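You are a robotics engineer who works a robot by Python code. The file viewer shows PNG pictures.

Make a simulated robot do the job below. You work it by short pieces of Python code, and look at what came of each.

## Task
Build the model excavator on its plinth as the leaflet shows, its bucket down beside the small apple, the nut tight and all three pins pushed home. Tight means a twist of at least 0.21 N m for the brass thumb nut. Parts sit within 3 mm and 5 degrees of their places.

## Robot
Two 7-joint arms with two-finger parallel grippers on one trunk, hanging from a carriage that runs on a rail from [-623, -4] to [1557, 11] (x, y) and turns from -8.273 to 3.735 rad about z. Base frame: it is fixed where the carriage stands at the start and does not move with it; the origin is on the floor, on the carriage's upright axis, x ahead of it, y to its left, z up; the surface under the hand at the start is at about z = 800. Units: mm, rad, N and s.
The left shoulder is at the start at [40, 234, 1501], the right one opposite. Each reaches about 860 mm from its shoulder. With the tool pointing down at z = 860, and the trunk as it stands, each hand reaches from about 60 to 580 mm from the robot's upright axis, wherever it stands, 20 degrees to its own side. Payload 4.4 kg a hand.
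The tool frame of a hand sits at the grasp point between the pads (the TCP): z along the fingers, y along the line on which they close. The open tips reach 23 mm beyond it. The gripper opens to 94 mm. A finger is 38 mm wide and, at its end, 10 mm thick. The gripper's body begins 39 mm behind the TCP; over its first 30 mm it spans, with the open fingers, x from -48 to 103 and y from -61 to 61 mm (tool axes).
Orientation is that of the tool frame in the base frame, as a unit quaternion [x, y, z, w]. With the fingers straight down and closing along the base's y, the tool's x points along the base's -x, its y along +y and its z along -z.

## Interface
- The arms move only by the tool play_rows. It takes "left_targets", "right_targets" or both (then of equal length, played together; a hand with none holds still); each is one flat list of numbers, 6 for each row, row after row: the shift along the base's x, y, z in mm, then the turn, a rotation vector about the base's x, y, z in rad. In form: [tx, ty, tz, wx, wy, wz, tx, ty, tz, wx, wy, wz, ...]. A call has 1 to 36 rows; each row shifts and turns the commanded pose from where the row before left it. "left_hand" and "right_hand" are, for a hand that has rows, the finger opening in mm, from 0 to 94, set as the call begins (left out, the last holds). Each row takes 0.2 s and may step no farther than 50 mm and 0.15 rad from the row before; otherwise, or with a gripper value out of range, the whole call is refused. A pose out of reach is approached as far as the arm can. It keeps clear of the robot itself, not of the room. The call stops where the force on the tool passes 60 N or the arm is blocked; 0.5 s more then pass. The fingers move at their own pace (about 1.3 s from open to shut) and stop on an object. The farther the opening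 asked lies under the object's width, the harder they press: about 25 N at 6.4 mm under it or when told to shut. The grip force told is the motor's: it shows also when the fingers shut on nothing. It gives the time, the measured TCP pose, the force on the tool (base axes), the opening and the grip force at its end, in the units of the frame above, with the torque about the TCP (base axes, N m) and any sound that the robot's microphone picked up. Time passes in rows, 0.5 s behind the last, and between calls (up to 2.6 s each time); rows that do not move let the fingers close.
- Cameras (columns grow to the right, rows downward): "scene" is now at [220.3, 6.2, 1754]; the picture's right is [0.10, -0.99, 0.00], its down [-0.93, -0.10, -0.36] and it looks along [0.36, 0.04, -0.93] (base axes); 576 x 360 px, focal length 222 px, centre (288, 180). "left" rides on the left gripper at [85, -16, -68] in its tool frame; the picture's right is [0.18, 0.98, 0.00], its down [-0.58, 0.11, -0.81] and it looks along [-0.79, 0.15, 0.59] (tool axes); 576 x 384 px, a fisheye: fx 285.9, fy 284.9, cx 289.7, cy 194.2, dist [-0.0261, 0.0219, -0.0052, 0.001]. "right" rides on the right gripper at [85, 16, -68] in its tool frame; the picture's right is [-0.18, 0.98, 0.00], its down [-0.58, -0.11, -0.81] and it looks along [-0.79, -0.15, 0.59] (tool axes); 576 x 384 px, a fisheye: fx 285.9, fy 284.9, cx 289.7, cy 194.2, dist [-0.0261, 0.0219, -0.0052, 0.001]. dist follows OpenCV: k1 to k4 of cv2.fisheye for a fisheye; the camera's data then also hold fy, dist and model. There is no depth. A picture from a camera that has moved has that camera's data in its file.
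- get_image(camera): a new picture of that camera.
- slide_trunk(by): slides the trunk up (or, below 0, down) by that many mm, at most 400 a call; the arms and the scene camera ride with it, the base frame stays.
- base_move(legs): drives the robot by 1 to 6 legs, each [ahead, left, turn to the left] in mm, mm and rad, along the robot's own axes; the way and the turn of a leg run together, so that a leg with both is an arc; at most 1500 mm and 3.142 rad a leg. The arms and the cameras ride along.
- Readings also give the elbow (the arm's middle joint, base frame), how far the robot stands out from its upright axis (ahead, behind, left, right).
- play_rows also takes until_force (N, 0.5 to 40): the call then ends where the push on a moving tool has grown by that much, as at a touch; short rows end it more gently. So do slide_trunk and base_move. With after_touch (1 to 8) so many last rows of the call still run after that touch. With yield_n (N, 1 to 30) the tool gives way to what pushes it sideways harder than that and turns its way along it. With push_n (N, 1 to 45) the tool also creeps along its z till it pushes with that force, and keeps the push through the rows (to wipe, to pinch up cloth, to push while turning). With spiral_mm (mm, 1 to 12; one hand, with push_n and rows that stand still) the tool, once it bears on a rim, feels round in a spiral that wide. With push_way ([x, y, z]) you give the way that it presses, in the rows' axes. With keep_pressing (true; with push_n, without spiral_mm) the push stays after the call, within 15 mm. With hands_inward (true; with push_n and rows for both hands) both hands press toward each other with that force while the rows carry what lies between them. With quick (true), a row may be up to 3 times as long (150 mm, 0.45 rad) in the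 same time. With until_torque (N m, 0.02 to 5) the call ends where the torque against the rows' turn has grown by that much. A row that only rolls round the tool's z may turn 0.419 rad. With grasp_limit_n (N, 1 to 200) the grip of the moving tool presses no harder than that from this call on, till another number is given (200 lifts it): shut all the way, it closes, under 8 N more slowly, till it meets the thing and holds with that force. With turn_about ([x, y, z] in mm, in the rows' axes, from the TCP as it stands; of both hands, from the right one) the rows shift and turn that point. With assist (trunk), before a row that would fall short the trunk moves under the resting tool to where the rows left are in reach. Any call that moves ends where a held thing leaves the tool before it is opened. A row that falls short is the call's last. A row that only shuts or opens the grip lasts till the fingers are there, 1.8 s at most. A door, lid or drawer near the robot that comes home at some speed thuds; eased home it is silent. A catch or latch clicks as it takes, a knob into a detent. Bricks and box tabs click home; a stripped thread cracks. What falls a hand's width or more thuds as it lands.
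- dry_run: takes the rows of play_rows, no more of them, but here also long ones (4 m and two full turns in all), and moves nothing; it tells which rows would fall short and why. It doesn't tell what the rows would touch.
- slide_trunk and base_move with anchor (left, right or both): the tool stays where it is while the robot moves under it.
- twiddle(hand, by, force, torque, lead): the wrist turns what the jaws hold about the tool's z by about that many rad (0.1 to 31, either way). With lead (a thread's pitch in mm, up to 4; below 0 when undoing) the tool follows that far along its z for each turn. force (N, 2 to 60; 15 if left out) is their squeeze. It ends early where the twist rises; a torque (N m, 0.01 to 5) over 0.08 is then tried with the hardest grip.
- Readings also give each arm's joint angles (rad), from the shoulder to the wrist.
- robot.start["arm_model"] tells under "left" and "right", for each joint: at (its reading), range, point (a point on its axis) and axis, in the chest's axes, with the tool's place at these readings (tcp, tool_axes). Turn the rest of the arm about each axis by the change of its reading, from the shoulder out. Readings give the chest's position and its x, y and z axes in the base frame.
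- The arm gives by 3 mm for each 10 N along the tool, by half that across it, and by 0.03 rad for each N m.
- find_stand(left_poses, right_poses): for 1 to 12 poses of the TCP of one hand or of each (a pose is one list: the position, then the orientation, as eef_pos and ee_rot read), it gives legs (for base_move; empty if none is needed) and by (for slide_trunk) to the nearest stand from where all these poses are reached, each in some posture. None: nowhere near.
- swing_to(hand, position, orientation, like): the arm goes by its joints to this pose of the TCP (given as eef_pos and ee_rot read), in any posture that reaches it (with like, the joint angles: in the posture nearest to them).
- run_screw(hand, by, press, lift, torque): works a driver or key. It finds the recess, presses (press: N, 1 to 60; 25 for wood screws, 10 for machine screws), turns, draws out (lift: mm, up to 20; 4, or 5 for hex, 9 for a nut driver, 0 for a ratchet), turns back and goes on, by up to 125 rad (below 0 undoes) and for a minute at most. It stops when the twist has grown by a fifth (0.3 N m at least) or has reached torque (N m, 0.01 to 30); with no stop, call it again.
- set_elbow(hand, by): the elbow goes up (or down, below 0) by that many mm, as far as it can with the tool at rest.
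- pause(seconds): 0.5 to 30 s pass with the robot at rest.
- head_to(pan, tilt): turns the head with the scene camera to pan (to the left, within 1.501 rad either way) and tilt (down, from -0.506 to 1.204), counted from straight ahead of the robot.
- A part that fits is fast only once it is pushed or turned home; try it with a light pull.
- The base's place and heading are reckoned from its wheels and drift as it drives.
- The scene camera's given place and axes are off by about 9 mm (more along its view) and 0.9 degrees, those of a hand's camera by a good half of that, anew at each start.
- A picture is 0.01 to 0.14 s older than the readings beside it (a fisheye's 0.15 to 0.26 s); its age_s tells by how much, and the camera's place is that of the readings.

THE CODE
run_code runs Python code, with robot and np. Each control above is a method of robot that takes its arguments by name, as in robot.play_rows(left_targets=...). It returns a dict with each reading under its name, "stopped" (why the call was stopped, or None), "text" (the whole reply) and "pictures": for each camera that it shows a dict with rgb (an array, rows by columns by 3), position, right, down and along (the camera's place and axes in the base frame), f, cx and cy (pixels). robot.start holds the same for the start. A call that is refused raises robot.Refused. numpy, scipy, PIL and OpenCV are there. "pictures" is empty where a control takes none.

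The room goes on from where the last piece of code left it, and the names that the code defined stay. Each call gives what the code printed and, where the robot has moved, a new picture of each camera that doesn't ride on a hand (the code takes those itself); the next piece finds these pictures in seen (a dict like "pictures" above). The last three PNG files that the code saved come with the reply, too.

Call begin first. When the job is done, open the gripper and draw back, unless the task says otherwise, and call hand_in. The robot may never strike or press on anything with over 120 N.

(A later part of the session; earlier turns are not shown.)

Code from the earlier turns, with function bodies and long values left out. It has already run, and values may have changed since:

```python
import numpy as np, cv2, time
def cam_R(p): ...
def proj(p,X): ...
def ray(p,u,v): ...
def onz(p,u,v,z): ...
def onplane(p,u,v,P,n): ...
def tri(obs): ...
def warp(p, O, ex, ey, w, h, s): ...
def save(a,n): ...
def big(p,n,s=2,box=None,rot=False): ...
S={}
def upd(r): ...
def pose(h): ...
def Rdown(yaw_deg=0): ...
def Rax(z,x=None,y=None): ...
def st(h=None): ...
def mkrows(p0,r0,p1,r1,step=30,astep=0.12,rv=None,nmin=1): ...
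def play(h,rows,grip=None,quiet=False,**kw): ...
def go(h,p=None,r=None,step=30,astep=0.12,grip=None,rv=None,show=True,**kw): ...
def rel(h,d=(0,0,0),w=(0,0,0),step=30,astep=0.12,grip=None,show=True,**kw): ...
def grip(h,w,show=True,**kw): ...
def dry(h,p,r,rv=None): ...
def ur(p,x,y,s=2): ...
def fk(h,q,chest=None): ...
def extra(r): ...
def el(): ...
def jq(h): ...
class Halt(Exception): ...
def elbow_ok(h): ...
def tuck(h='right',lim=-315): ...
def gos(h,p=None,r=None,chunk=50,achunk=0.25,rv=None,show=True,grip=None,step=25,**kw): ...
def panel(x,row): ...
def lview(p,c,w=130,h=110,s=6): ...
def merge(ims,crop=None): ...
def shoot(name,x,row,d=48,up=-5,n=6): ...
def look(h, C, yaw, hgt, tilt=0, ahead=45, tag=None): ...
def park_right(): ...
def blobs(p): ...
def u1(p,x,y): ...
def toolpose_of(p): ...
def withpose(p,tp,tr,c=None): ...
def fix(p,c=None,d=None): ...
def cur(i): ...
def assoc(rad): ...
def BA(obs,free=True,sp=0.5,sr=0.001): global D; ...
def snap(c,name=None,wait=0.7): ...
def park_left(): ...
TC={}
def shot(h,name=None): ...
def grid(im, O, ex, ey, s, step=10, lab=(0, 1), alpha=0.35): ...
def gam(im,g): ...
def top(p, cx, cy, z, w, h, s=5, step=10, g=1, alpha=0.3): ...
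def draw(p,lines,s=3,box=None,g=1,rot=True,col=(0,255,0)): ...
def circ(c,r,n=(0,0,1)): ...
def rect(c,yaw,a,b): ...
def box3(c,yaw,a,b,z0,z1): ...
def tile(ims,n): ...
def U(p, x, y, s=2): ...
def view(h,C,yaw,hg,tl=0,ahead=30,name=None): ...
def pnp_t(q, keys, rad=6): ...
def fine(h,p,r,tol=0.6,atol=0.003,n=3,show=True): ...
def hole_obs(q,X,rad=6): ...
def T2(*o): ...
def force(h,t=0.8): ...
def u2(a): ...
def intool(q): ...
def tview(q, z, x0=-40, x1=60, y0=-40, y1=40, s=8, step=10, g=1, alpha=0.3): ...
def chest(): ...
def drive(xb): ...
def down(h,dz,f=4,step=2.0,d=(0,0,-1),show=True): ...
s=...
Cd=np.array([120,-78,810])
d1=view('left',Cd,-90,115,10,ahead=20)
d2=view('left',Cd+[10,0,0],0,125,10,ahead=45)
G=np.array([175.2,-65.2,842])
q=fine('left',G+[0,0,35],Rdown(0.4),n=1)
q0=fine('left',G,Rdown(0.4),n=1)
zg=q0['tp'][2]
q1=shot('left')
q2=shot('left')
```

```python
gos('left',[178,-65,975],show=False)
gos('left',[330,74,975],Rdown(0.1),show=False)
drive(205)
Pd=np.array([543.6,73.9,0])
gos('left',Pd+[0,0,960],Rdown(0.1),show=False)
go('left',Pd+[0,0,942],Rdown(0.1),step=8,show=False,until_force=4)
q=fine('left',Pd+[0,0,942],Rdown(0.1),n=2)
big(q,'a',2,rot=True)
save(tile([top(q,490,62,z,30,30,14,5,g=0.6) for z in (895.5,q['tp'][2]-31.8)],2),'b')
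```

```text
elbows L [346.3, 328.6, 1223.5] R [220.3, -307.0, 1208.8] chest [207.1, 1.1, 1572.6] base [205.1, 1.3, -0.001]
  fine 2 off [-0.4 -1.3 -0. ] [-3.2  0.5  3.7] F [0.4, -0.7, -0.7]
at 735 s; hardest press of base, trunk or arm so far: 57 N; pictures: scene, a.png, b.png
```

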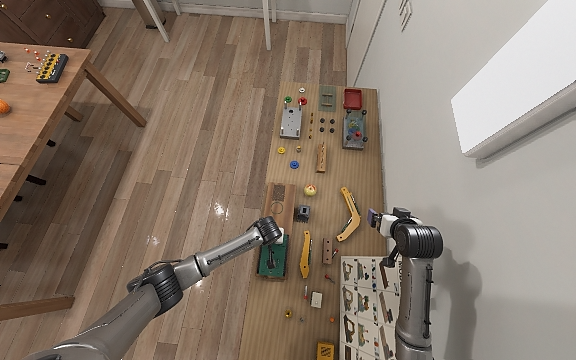

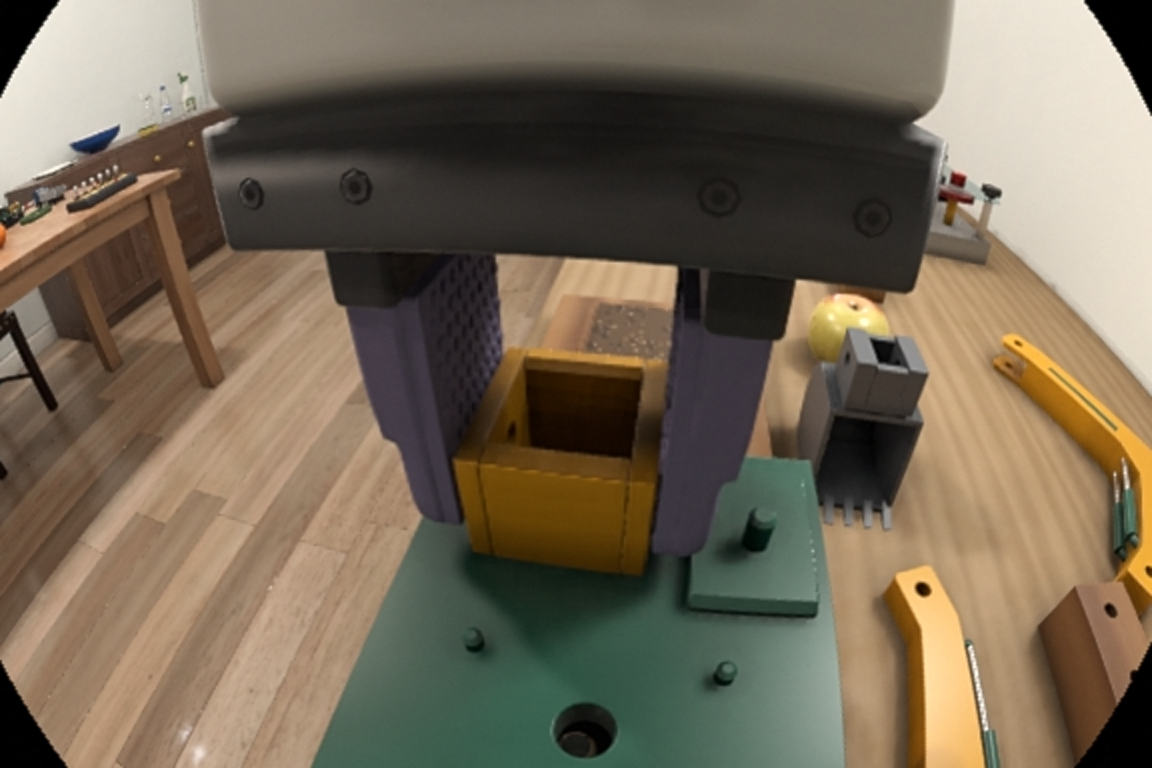

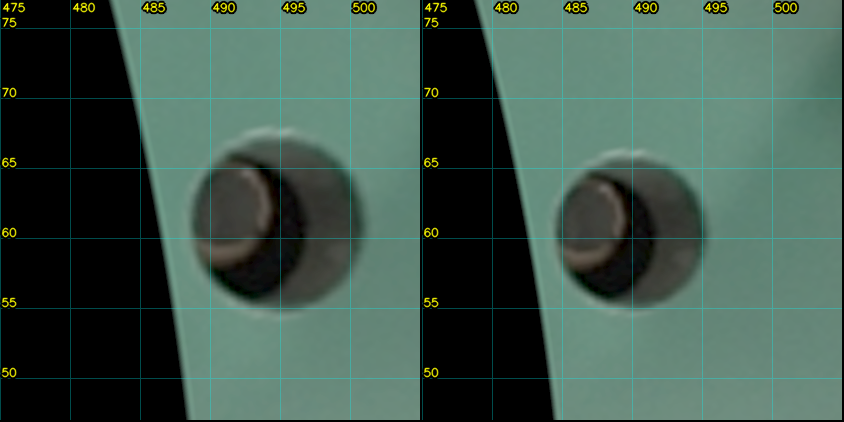

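```python
rel('left',[0.7,1.7,0],[0,0,-0.002],show=False)
s=down('left',15,step=1.5)
q=shot('left'); print(q['tp'],(q['tr']*Rdown(0).inv()).as_rotvec()*1000)
im1=tile([top(q,490,62,z,30,30,14,5,g=0.6) for z in (895.5,q['tp'][2]-31.8)],2)
save(im1,'b')
```

```text
down free [543.3, 74.8, 927.0] F [ 0.1  0.2 -1.3] T [ 0.   -0.05 -0.05] w 36.4  
[543.377  75.045 926.419] [-3.956 -1.965 -4.072]
at 739 s; hardest press of base, trunk or arm so far: 57 N; pictures: scene, b.png
```

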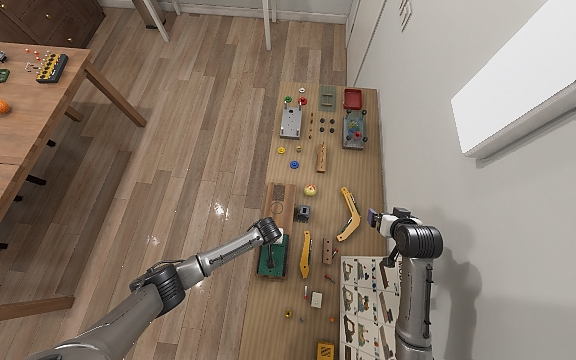

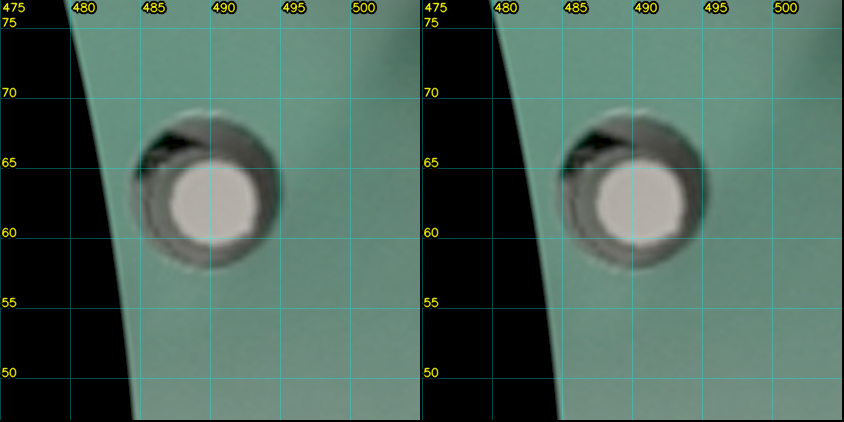

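```python
rel('left',[0.3,-0.5,0],[0,0,0.004],show=False)
s=down('left',17,step=1.0,f=5)
q=shot('left'); print(q['tp'],(q['tr']*Rdown(0).inv()).as_rotvec()*1000)
big(q,'a',2,rot=True)
```

```text
down STOP [543.2, 74.8, 913.4] F [-0.6 -0.7  0.3] T [0.03 0.   0.1 ] w 36.4  
[544.125  74.666 913.368] [-4.608  3.735  2.771]
at 745 s; hardest press of base, trunk or arm so far: 57 N; pictures: scene, a.png
```

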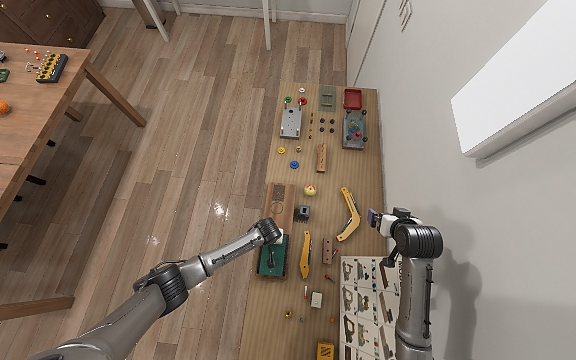

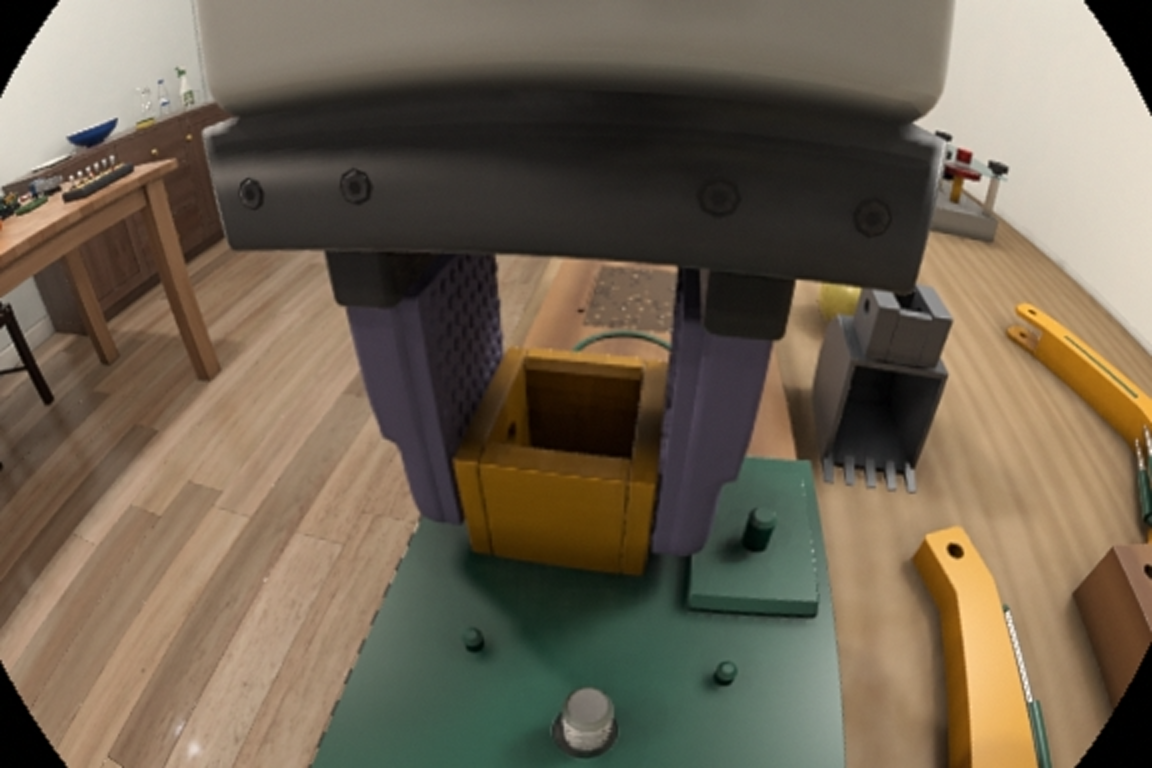

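```python
grip('left',48)
rel('left',[0,0,60],step=15,show=False)
grip('left',94,show=False)
v1=view('left',[475,62,881],-90,110,10,ahead=25)
save(top(v1,485,62,881.5,180,110,6,10,g=0.7),'a')
gos('left',[380,30,985],show=False)
n1=view('left',[272,-22,810],-90,60,0,ahead=20)
n2=view('left',[272,-22,810],0,60,10,ahead=0)
save(tile([top(q,272,-22,812,50,50,11,5,g=0.8) for q in (n1,n2)],2),'b')
save(tile([draw(q,[circ([272,-22,810],16)],6,col=(0,0,0)) for q in (n1,n2)],2),'c')
```

```text
L p [543.1  74.9 913.3] x [-1.    -0.002  0.004] z [-0.004 -0.004 -1.   ] F [-1.3, 0.5, -0.4] T [0.03, 0.0, -0.02] w 47.6 g 0.0
at 769 s; hardest press of base, trunk or arm so far: 57 N; pictures: scene, a.png, b.png, c.png
```

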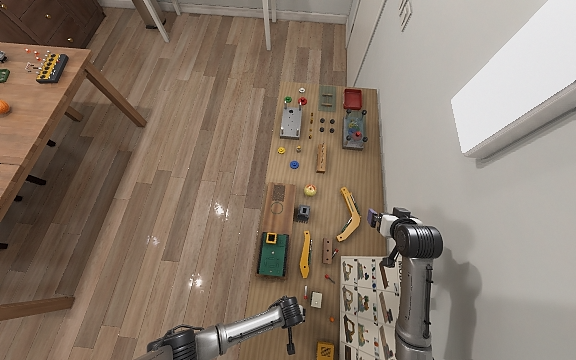

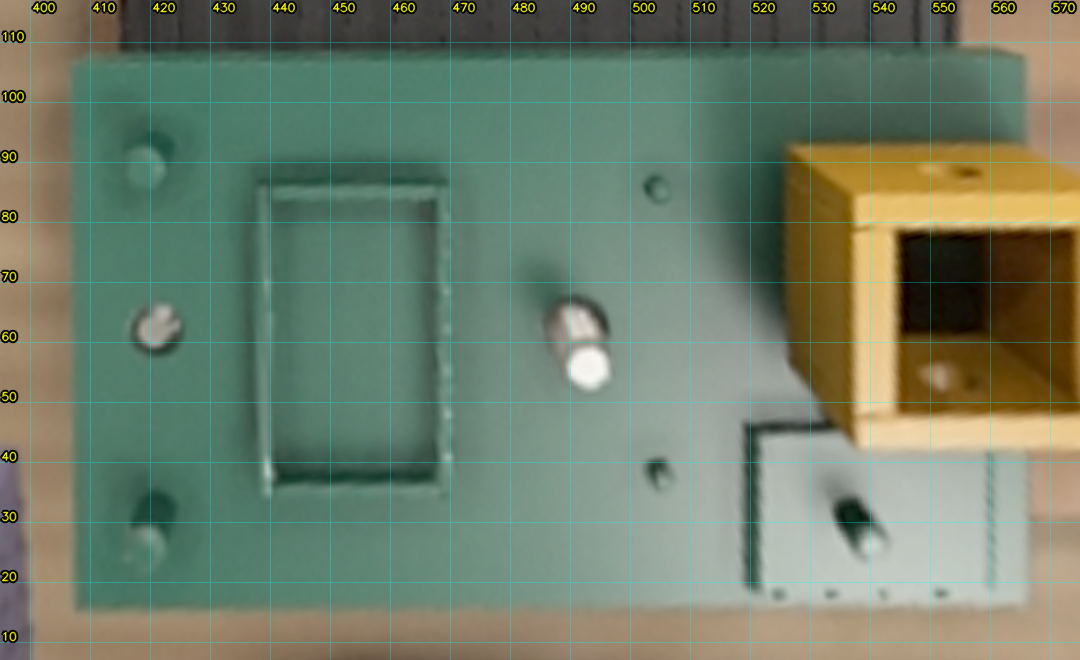

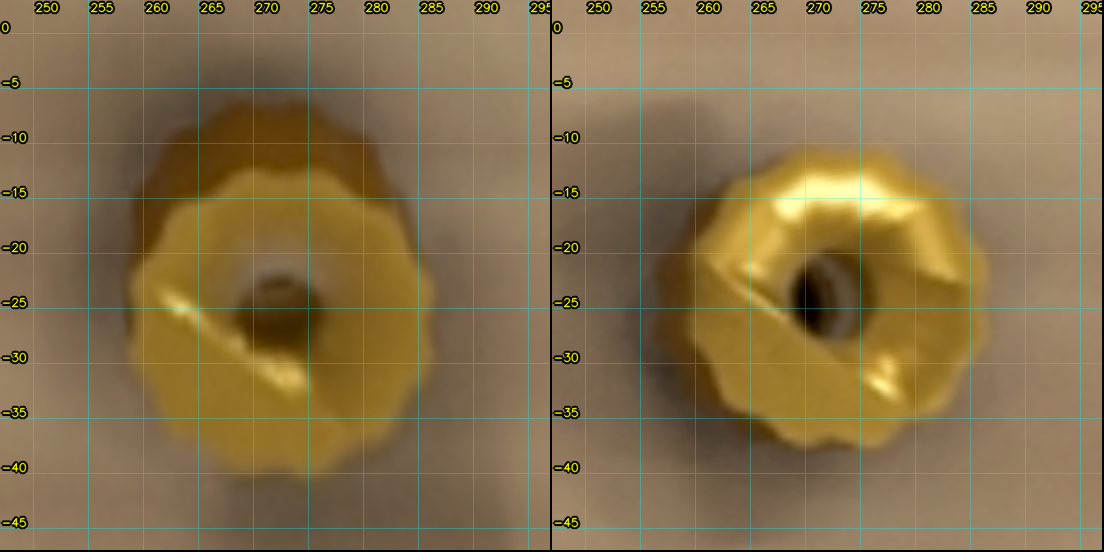

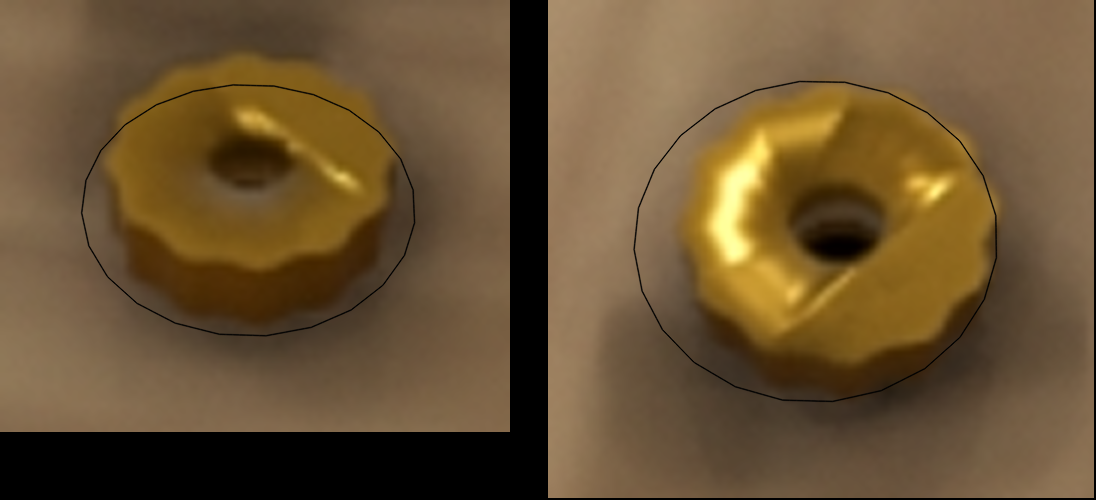

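```python
ims=[]
for h in ['left','right']:
    im=warp(TC[h],[19,-80,-45],[0,1,0],[0,0,1],160,75,6)
    ims.append(grid(gam(im,0.7),(-80,-45),1,1,6,5,alpha=0.25))
save(np.vstack(ims),'a')
# deck features from the two views taken on the table
for nm,(x,y) in dict(hoodpeg=(134.5,-54.5),tray=(98,-103),cwpeg=(51,-48),seatpeg=(168,-107)).items():
    pass
ims=[]
for z in (813,815,817):
    ims+= [top(q,117,-98,z,50,30,9,5,g=0.6) for q in (d1,d2)]
save(tile(ims,2),'b')
```

```text
at 769 s; hardest press of base, trunk or arm so far: 57 N; pictures: a.png, b.png
```

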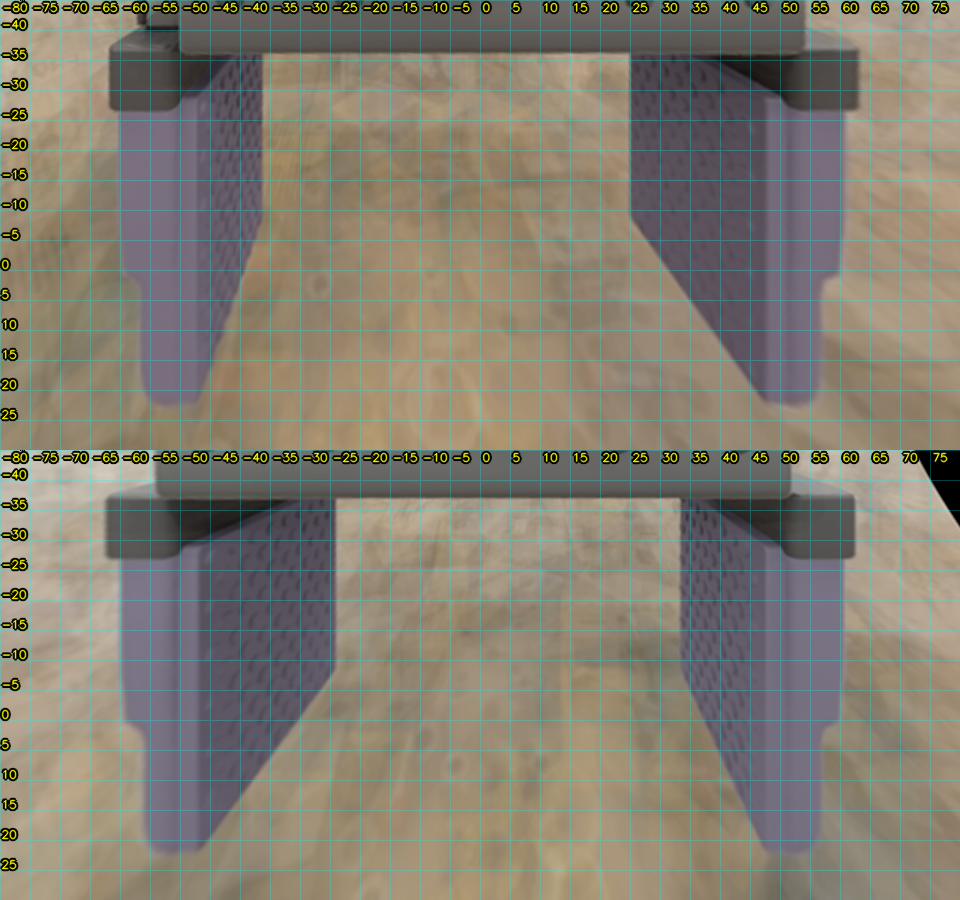

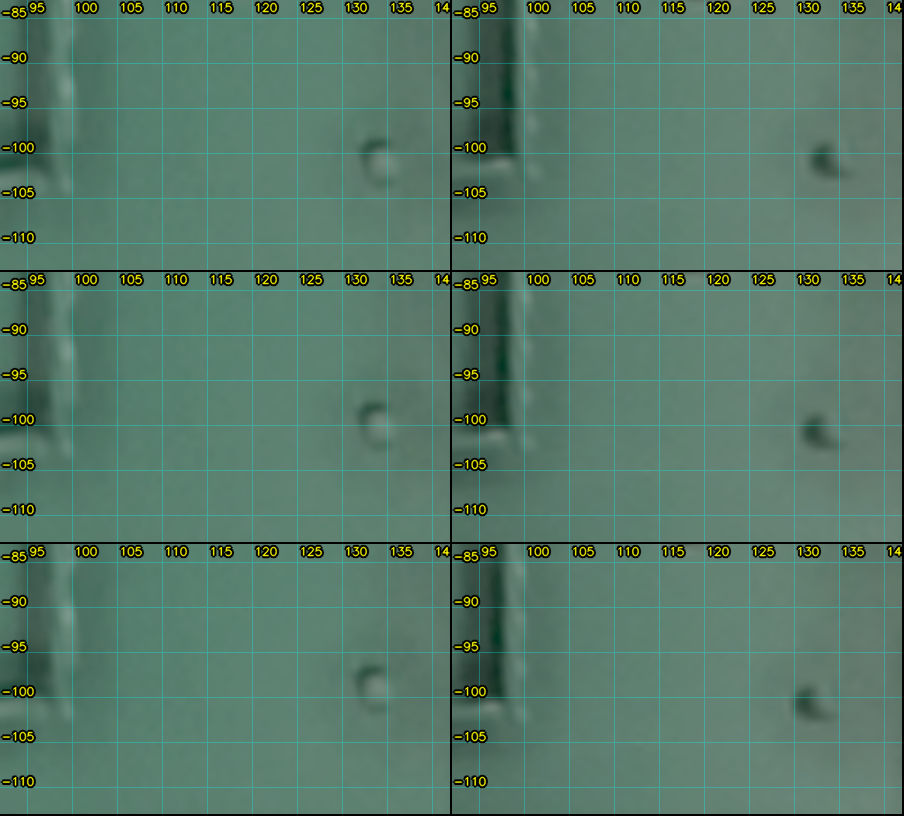

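```python
G=np.array([272.5,-24.6,828.5])
gos('left',G+[0,0,40],Rdown(0),grip=44,show=False)
q=fine('left',G+[0,0,25],Rdown(0),n=1) if False else None
go('left',G+[0,0,12],Rdown(0),step=8,show=False,until_force=4)
q=fine('left',G+[0,0,12],Rdown(0),n=1)
im0=top(q,272,-24,812.5,40,40,11,5,g=0.8)
down('left',12,f=4,step=3)
q0=fine('left',G,Rdown(0),n=2); zg=q0['tp'][2]
grip('left',0)
rel('left',[0,0,15],step=4)
q2=shot('left')
save(tile([im0,tview(q2,zg-812.5,-20,20,-20,20,11,5,0.8)],2),'a'); big(q2,'b',3,(190,80,420,280),rot=True)
```

```text
fine 1 off [-1.3  0.2 -1.5] [ 3.4 -1.6 -0.1] F [-0.8, 0.6, 0.1]
  down free [271.6, -23.6, 828.6] F [ 0.1 -0.3 -0.1] T [-0.03  0.01  0.03] w 43.7  
  fine 2 off [ 0.3 -0.2 -1.8] [ 3.6 -1.9  0.7] F [0.2, -0.3, -0.4]
L p [272.3 -25.2 827.2] x [-1.    -0.    -0.002] z [ 0.002 -0.004 -1.   ] F [0.0, 0.7, -0.2] T [-0.01, -0.01, 0.03] w 26.4 g 25.1
L p [273.1 -24.9 844.1] x [-1.    -0.002 -0.002] z [ 0.002 -0.004 -1.   ] F [0.4, -0.3, 0.4] T [-0.02, 0.01, 0.02] w 26.3 g 24.8
at 781 s; hardest press of base, trunk or arm so far: 57 N; pictures: scene, a.png, b.png
```

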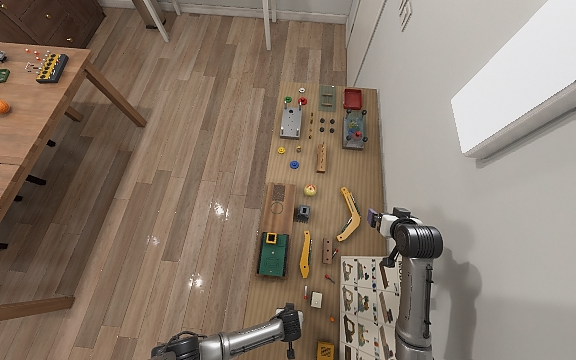

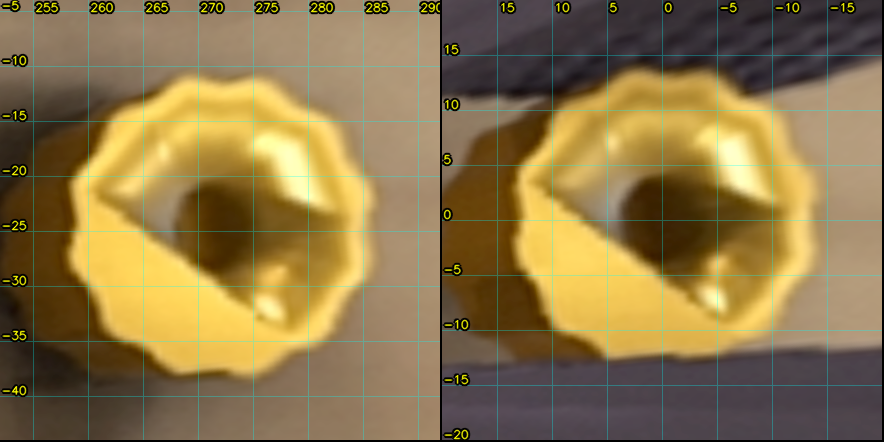

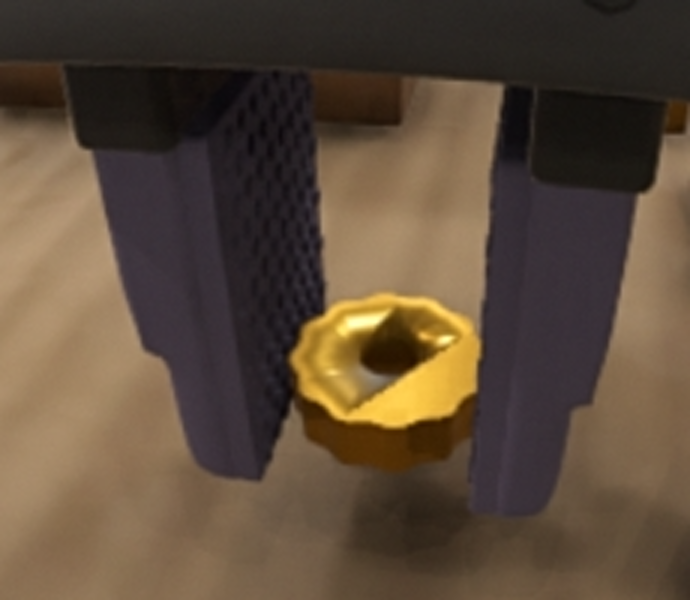

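```python
gos('left',[280,-20,975],show=False)
gos('left',[490.7,62.1,975],Rdown(90),show=False); jq('left'); print(S["left joints allow a turn about the tool's z of"])
go('left',[490.7,62.1,948],Rdown(90),step=10,show=False)
ims=[]
for i in range(2):
    q=fine('left',[490.7,62.1,948+i*2],Rdown(90),n=1); ims.append(top(q,490,62,895.5,24,24,14,2,g=0.8))
save(tile(ims,2),'a'); big(q,'b',3,(150,30,420,280),rot=True)
```

```text
q left [-0.178, -0.009, -0.492, 1.63, -0.091, -1.466, 2.066]
[6.283, -0.698]
  fine 1 off [-1.1 -0.3 -0.2] [ 1.5  8.3 -0.9] F [-0.4, 0.1, -0.5]
  fine 1 off [ 1.5  0.3 -0.4] [ 2.   0.8 -0.8] F [-0.2, 0.1, -0.7]
at 794 s; hardest press of base, trunk or arm so far: 57 N; pictures: scene, a.png, b.png
```

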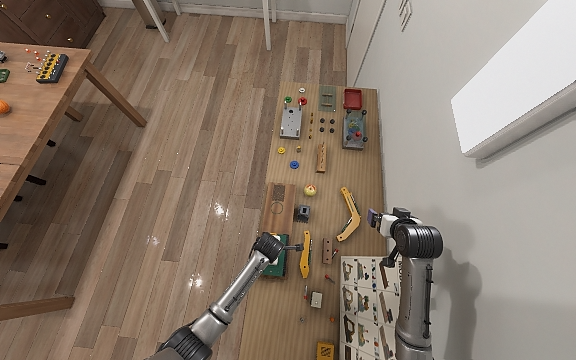

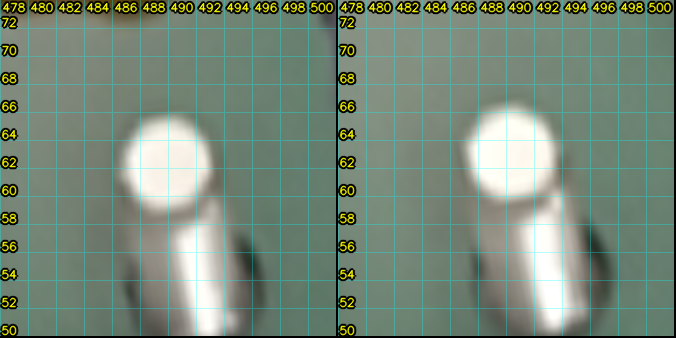

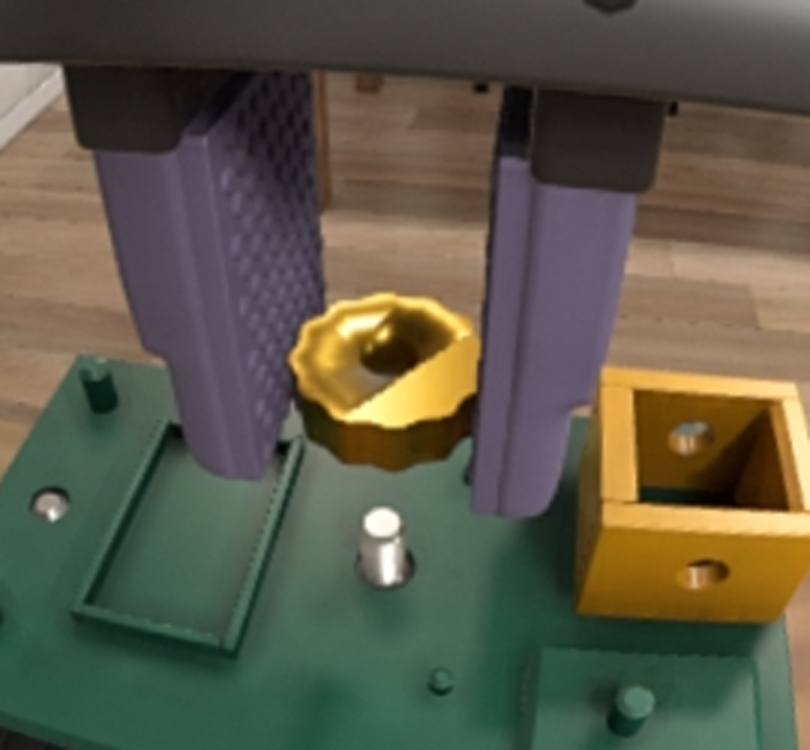

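```python
go('left',[490.4,62.2,926],Rdown(90),step=8,show=False,until_force=3)
q=fine('left',[490.4,62.2,926],Rdown(90),n=2)
s=down('left',12,f=3,step=0.7)
q=shot('left'); print(q['tp']); big(q,'b',3,(150,30,420,280),rot=True)
```

```text
fine 2 off [-0.3 -0.6  0. ] [ 2.4  0.5 -0.2] F [0.5, 0.2, -1.1]
  down STOP [490.1, 61.8, 913.9] F [ 0.6  1.  -0.4] T [ 0.02 -0.05  0.  ] w 26.3  
[489.621  62.341 913.651]
at 803 s; hardest press of base, trunk or arm so far: 57 N; pictures: scene, b.png
```

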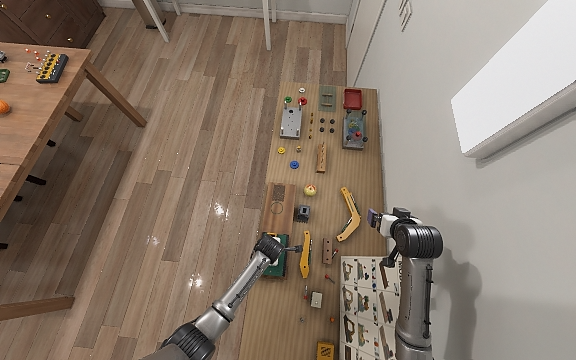

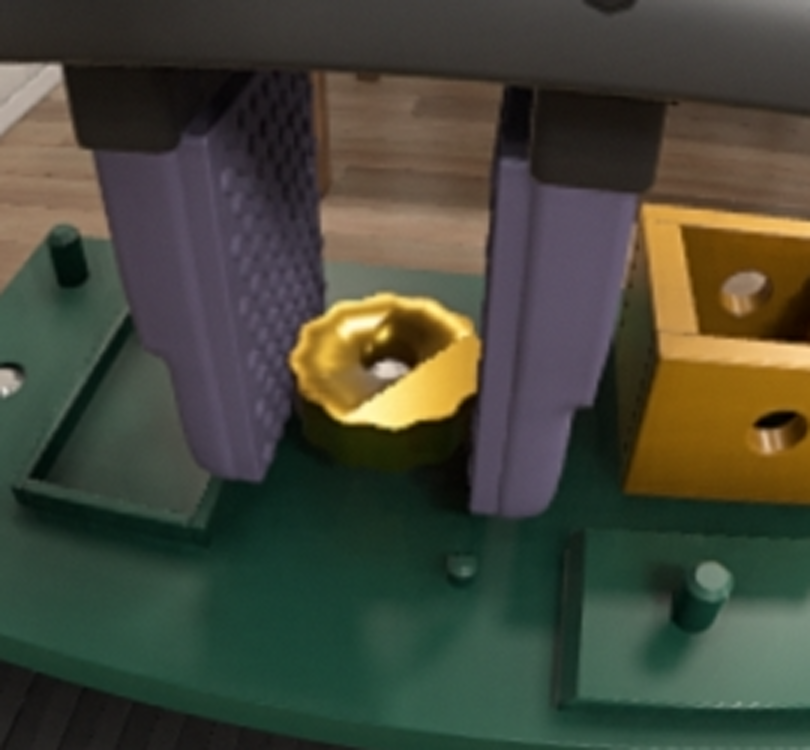

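```python
r=upd(robot.play_rows(left_targets=[0,0,0,0,0,-np.pi*1.5/24]*24,push_n=3,until_torque=0.12))
print(r['stopped'],extra(r)); st('left'); jq('left'); print(force('left'))
q=shot('left'); print(q['tp']); big(q,'b',3,(150,30,420,280),rot=True)
```

```text
None 
L p [490.9  61.6 913. ] x [ 1.    -0.008  0.004] z [ 0.004  0.004 -1.   ] F [-0.4, 2.7, 4.4] T [-0.03, -0.05, 0.04] w 26.3 g 24.5
   q left [0.651, 0.304, -1.89, 1.381, 0.641, -0.991, -1.613]
(array([-0.9,  3.1,  2.8]), array([0.03, 0.01, 0.01]))
[489.691  62.236 913.271]
at 810 s; hardest press of base, trunk or arm so far: 57 N; pictures: scene, b.png
```

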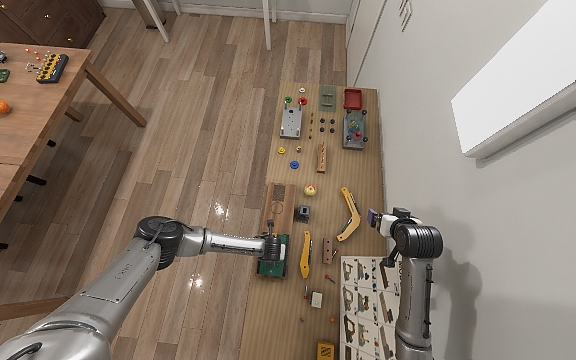

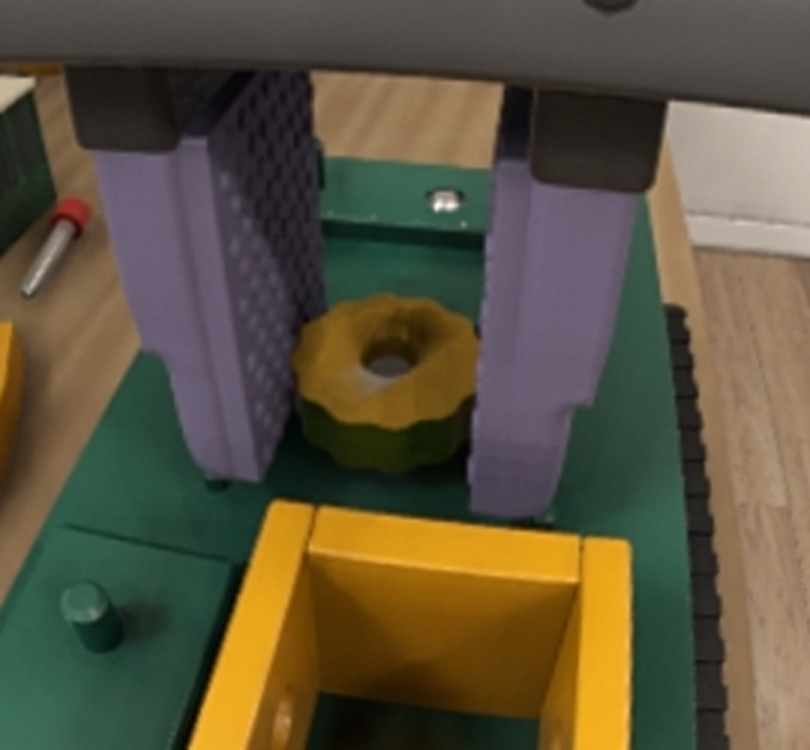

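```python
NC=np.array([490.1,62.5])
def rewind(z,yaw0=90,back=1.5*np.pi):
    grip('left',35,show=False)
    rel('left',[0,0,13],step=7,show=False)
    p0,r0=pose('left')
    yaw=np.degrees(np.arctan2(-r0.as_matrix()[1,0],-r0.as_matrix()[0,0]))
    dy=(yaw0-yaw)%360
    n=int(np.ceil(np.radians(dy)/0.3))
    play('left',[[0,0,0,0,0,np.radians(dy)/n]]*n)
    fine('left',[NC[0],NC[1],z+10],Rdown(yaw0),n=1,show=False)
    down('left',10,f=3,step=2.5,show=False)
    q=fine('left',[NC[0],NC[1],z],Rdown(yaw0),n=2,show=False)
    grip('left',0,show=False)
    return shot('left')
def stroke(ang=1.5*np.pi,n=24,tq=0.12):
    r=upd(robot.play_rows(left_targets=[0,0,0,0,0,-ang/n]*n,push_n=2,until_torque=tq))
    F,T=force('left')
    print('stroke',r['stopped'],extra(r) if not r['stopped'] else '',S['left_eef_pos'],'F',F,'T',T,'w',S['left_grip_width'])
    return r
ims=[]
for z in (913.5,912.7,912):
    q=rewind(z); print(q['tp'].round(1),S['left_grip_width'],S['left_force'])
    ims.append(big(q,None,3,(220,100,360,240),rot=True))
    r=stroke()
    if r['stopped']: break
q=shot('left'); ims.append(big(q,None,3,(220,100,360,240),rot=True))
save(tile(ims,4),'a')
```

```text
[489.5  63.1 913.8] 26.5 [1.6, -0.3, -0.4]
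stroke None  [490.6, 62.4, 911.7] F [-1.2  0.9  2.7] T [-0.1  -0.02  0.03] w 26.5
[490.1  61.9 913.2] 26.4 [3.1, -0.1, 1.3]
stroke None  [489.3, 61.8, 912.1] F [ 4.2 -1.3 -0.3] T [ 0.04 -0.05  0.05] w 26.4
[489.6  62.1 912.2] 26.4 [-0.4, -0.4, -0.9]
stroke None  [491.0, 62.5, 911.5] F [1.7 2.6 3. ] T [-0.01 -0.04  0.04] w 26.3
at 870 s; hardest press of base, trunk or arm so far: 57 N; pictures: scene, a.png
```

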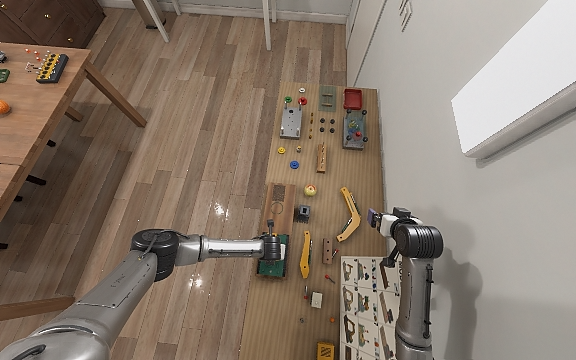

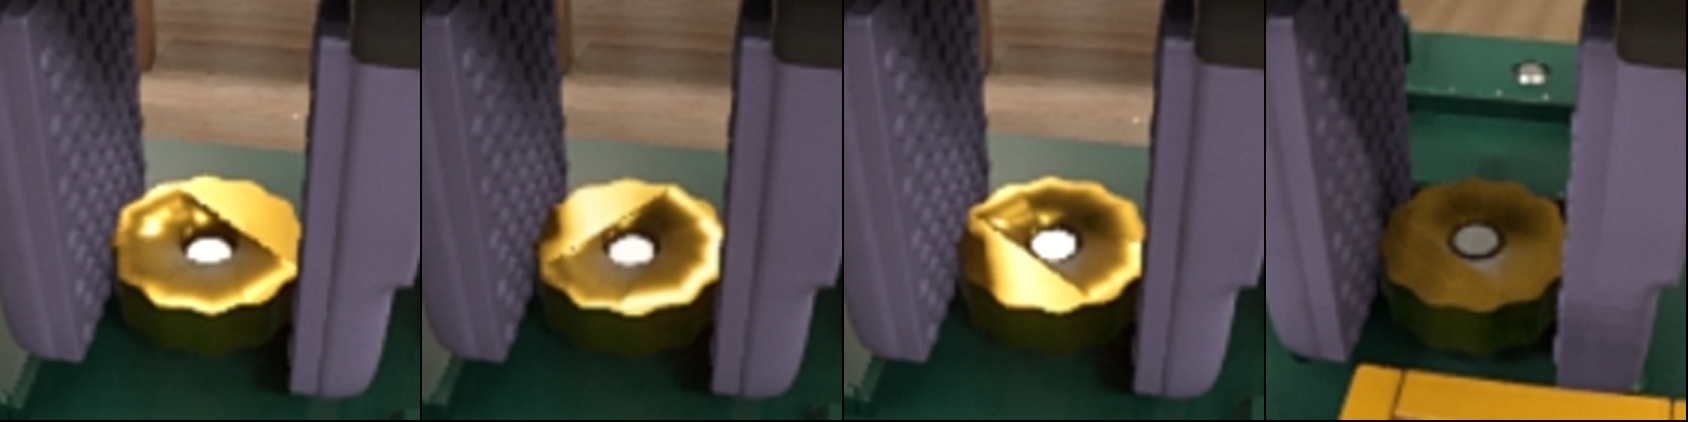

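```python
ims=[]
for z in (911.5,911,911,911):
    grip('left',35,show=False,grasp_limit_n=9)
    q=rewind(z); print(q['tp'].round(1),S['left_grip_width'],S['left_gripper_force'],S['left_force'])
    ims.append(big(q,None,3,(220,100,360,240),rot=True))
    r=stroke(0.75*np.pi,30,0.1)
    if r['stopped']: break
    r=stroke(0.75*np.pi,30,0.1)
    if r['stopped']: break
q=shot('left'); ims.append(big(q,None,3,(220,100,360,240),rot=True))
save(tile(ims,len(ims)),'a'); st('left'); jq('left')
```

```text
[490.   62.9 910.8] 26.9 7.7 [-2.6, 0.3, 1.1]
stroke stopped in row 25 (left hand): the torque grew by the amount asked; the commanded pose is now the measured one  [490.5, 61.7, 909.5] F [-0.3  0.7 -0.2] T [0.   0.04 0.  ] w 26.9
L p [490.5  61.7 909.5] x [-0.969  0.248  0.004] z [-0.004  0.001 -1.   ] F [0.5, -0.2, 0.1] T [0.01, 0.05, -0.02] w 26.9 g 7.4
   q left [0.028, 0.171, -0.836, 1.37, 0.145, -1.267, 0.552]
at 891 s; hardest press of base, trunk or arm so far: 57 N; pictures: scene, a.png
```

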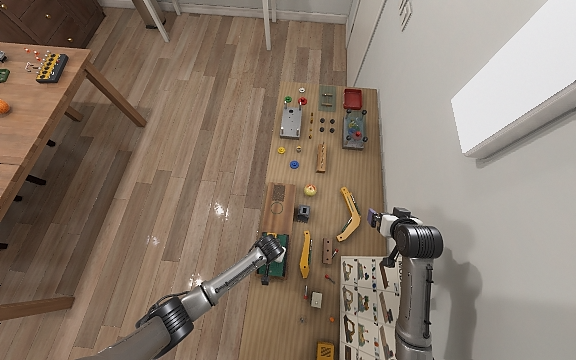

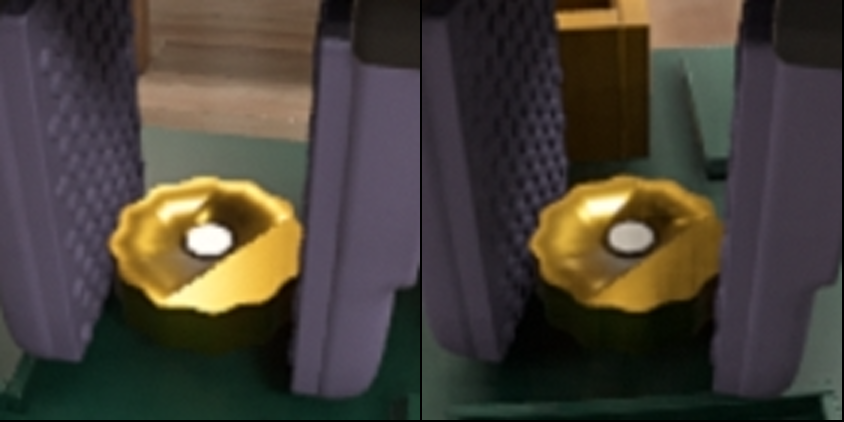

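```python
grip('left',0,grasp_limit_n=200)
F0,T0=force('left',2.0); print('zero',F0,T0)
def yaw_of(h):
    M=pose(h)[1].as_matrix(); return np.degrees(np.arctan2(-M[1,0],-M[0,0]))
for i in range(14):
    r=play('left',[[0,0,0,0,0,-0.015]]*2)
    F,T=force('left',1.5); print(i,round(yaw_of('left'),1),'F',F,'T',T,S['left_grip_width'],S['left_eef_pos'][2])
    if T[2]>0.2: break
q=shot('left'); big(q,'a',3,(220,100,360,240),rot=True)
```

```text
L p [490.5  61.7 909.5] x [-0.969  0.248  0.006] z [-0.006  0.001 -1.   ] F [-1.1, 1.7, 0.1] T [-0.01, 0.03, 0.01] w 26.9 g 23.2
zero [-1.1  2.9  0.6] [-0.04 -0.02 -0.01]
0 -16.0 F [-2.7  2.9  0.3] T [-0.01 -0.02  0.05] 26.8 909.5
1 -17.7 F [-0.9  2.4  0. ] T [0.01 0.02 0.04] 26.8 909.5
2 -19.1 F [ 0.3  3.2 -0.4] T [-0.01  0.04 -0.01] 26.8 909.5
3 -20.8 F [0.1 0.4 0.8] T [ 0.   -0.01  0.01] 26.8 909.5
4 -22.5 F [0.3 0.  0. ] T [0.01 0.03 0.03] 26.8 909.5
5 -24.0 F [ 0.9  2.4 -0.2] T [-0.02  0.01  0.02] 26.8 909.5
6 -26.2 F [-0.4  2.2  0.2] T [0.04 0.05 0.03] 26.8 909.5
7 -27.7 F [-0.3  0.1  0.6] T [0.02 0.01 0.03] 26.8 909.5
8 -29.4 F [-0.3 -0.5  0.2] T [-0.01 -0.04  0.06] 26.8 909.5
9 -31.1 F [-1.3  2.6 -0.5] T [-0.04  0.05  0.01] 26.8 909.5
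10 -32.8 F [-2.6 -0.3  0. ] T [ 0.   -0.02  0.04] 26.8 909.4
11 -34.7 F [-3.1  1.8  1.5] T [-0.03  0.04  0.  ] 26.9 909.5
12 -36.3 F [-2.1  1.2  1. ] T [-0.03 -0.03  0.06] 26.8 909.4
13 -38.1 F [-2.3  1.5  1.2] T [-0.02  0.01  0.04] 26.8 909.4
at 924 s; hardest press of base, trunk or arm so far: 57 N; pictures: scene, a.png
```

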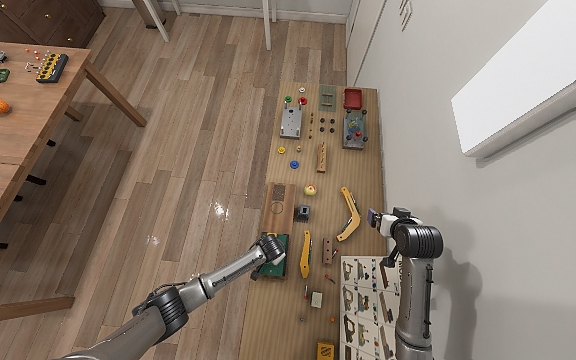

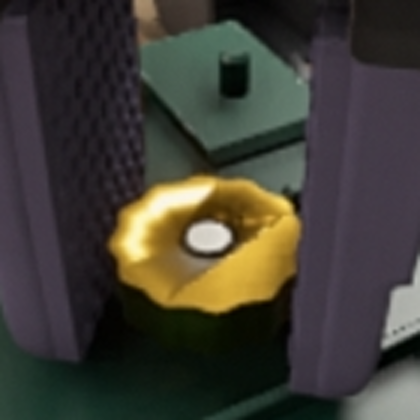

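```python
ims=[]
grip('left',0,show=False,grasp_limit_n=12)
def stroke2(ang,tq=0.14,stepa=0.06):
    n=int(np.ceil(ang/stepa)); r=None
    while n>0:
        m=min(n,30); a=ang*m/n
        r=stroke(a,m,tq); ang-=a; n-=m
        if r['stopped']: break
    return r
r=stroke2(np.radians((yaw_of('left')+180)%360))
k=0
while not r['stopped'] and k<3:
    q=rewind(911); print(q['tp'].round(1),S['left_grip_width'],S['left_gripper_force'],S['left_force'])
    ims.append(big(q,None,3,(220,100,360,240),rot=True))
    r=stroke2(1.5*np.pi); k+=1
q=shot('left'); ims.append(big(q,None,3,(220,100,360,240),rot=True))
save(tile(ims,len(ims)),'a'); st('left'); print(yaw_of('left'))
```

```text
stroke stopped in row 15 (left hand): the torque grew by the amount asked; the commanded pose is now the measured one  [490.6, 61.3, 909.4] F [-0.6  0.   0.8] T [ 0.04  0.   -0.02] w 26.5
L p [490.6  61.3 909.4] x [-0.105  0.995  0.006] z [-0.006  0.005 -1.   ] F [0.4, 1.0, 0.4] T [0.01, 0.02, -0.03] w 26.5 g 13.1
-84.00089461428279
at 931 s; hardest press of base, trunk or arm so far: 57 N; pictures: scene, a.png
```

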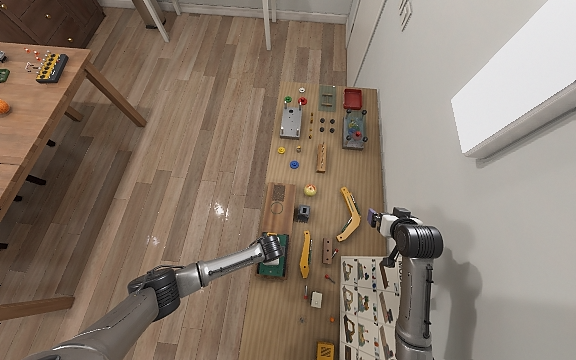

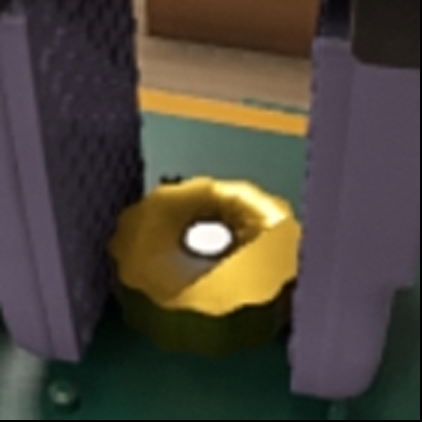

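```python
grip('left',0,grasp_limit_n=200,show=False)
def probe(n,da=0.03,lim=0.2):
    for i in range(n):
        r=play('left',[[0,0,0,0,0,-da/2]]*2)
        F,T=force('left',1.5); print(i,round(yaw_of('left'),1),'F',F,'T',T,S['left_grip_width'],S['left_eef_pos'][2])
        if T[2]>lim: break
    return T[2]
probe(10)
q=shot('left'); big(q,'a',3,(220,100,360,240),rot=True)
```

```text
0 -85.5 F [-2.6 -0.7  0.8] T [0.03 0.01 0.1 ] 26.3 909.4
1 -87.3 F [-2.7 -0.5 -0.5] T [ 0.   -0.09  0.08] 26.3 909.4
2 -88.7 F [-3.2 -0.6  0.7] T [-0.04 -0.08  0.04] 26.3 909.4
3 -90.3 F [-2.9 -1.4  0.2] T [-0.04 -0.04  0.03] 26.3 909.4
4 -92.3 F [-3.4  0.   1. ] T [0.01 0.03 0.05] 26.3 909.4
5 -94.0 F [-0.4  2.5 -0.5] T [-0.04  0.    0.06] 26.3 909.4
6 -95.8 F [-1.9  2.9  1.2] T [-0.04 -0.02  0.07] 26.3 909.4
7 -97.5 F [-2.5  2.7  0.4] T [-0.01 -0.02  0.08] 26.3 909.4
8 -99.3 F [-2.5 -0.2  0.7] T [0.01 0.03 0.05] 26.3 909.4
9 -100.8 F [-0.2  0.1  0.2] T [0.01 0.02 0.09] 26.3 909.3
at 953 s; hardest press of base, trunk or arm so far: 57 N; pictures: scene, a.png
```

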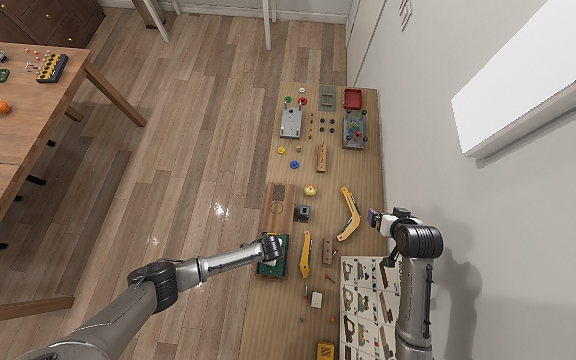

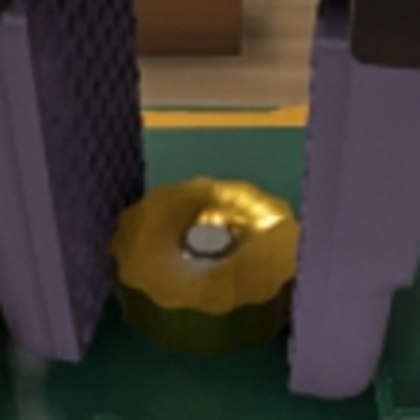

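```python
def probe(n,da=0.08,lim=0.2,ylim=-178):
    for i in range(n):
        r=upd(robot.play_rows(left_targets=[0,0,0,0,0,-da/3]*3)); t1=S['left_torque'][2]; e=extra(r)
        F,T=force('left',1.0); print(i,round(yaw_of('left'),1),'F',F,'Tz',t1,T[2],S['left_grip_width'],S['left_eef_pos'][2],e)
        if (T[2]+t1)/2>lim or yaw_of('left')<ylim or r['stopped']: break
    return T[2]
probe(17)
q=shot('left'); big(q,'a',3,(220,100,360,240),rot=True)
```

```text
0 -105.0 F [ 0.7  2.8 -0.3] Tz 0.2 0.22 26.3 909.3
at 956 s; hardest press of base, trunk or arm so far: 57 N; pictures: scene, a.png
```

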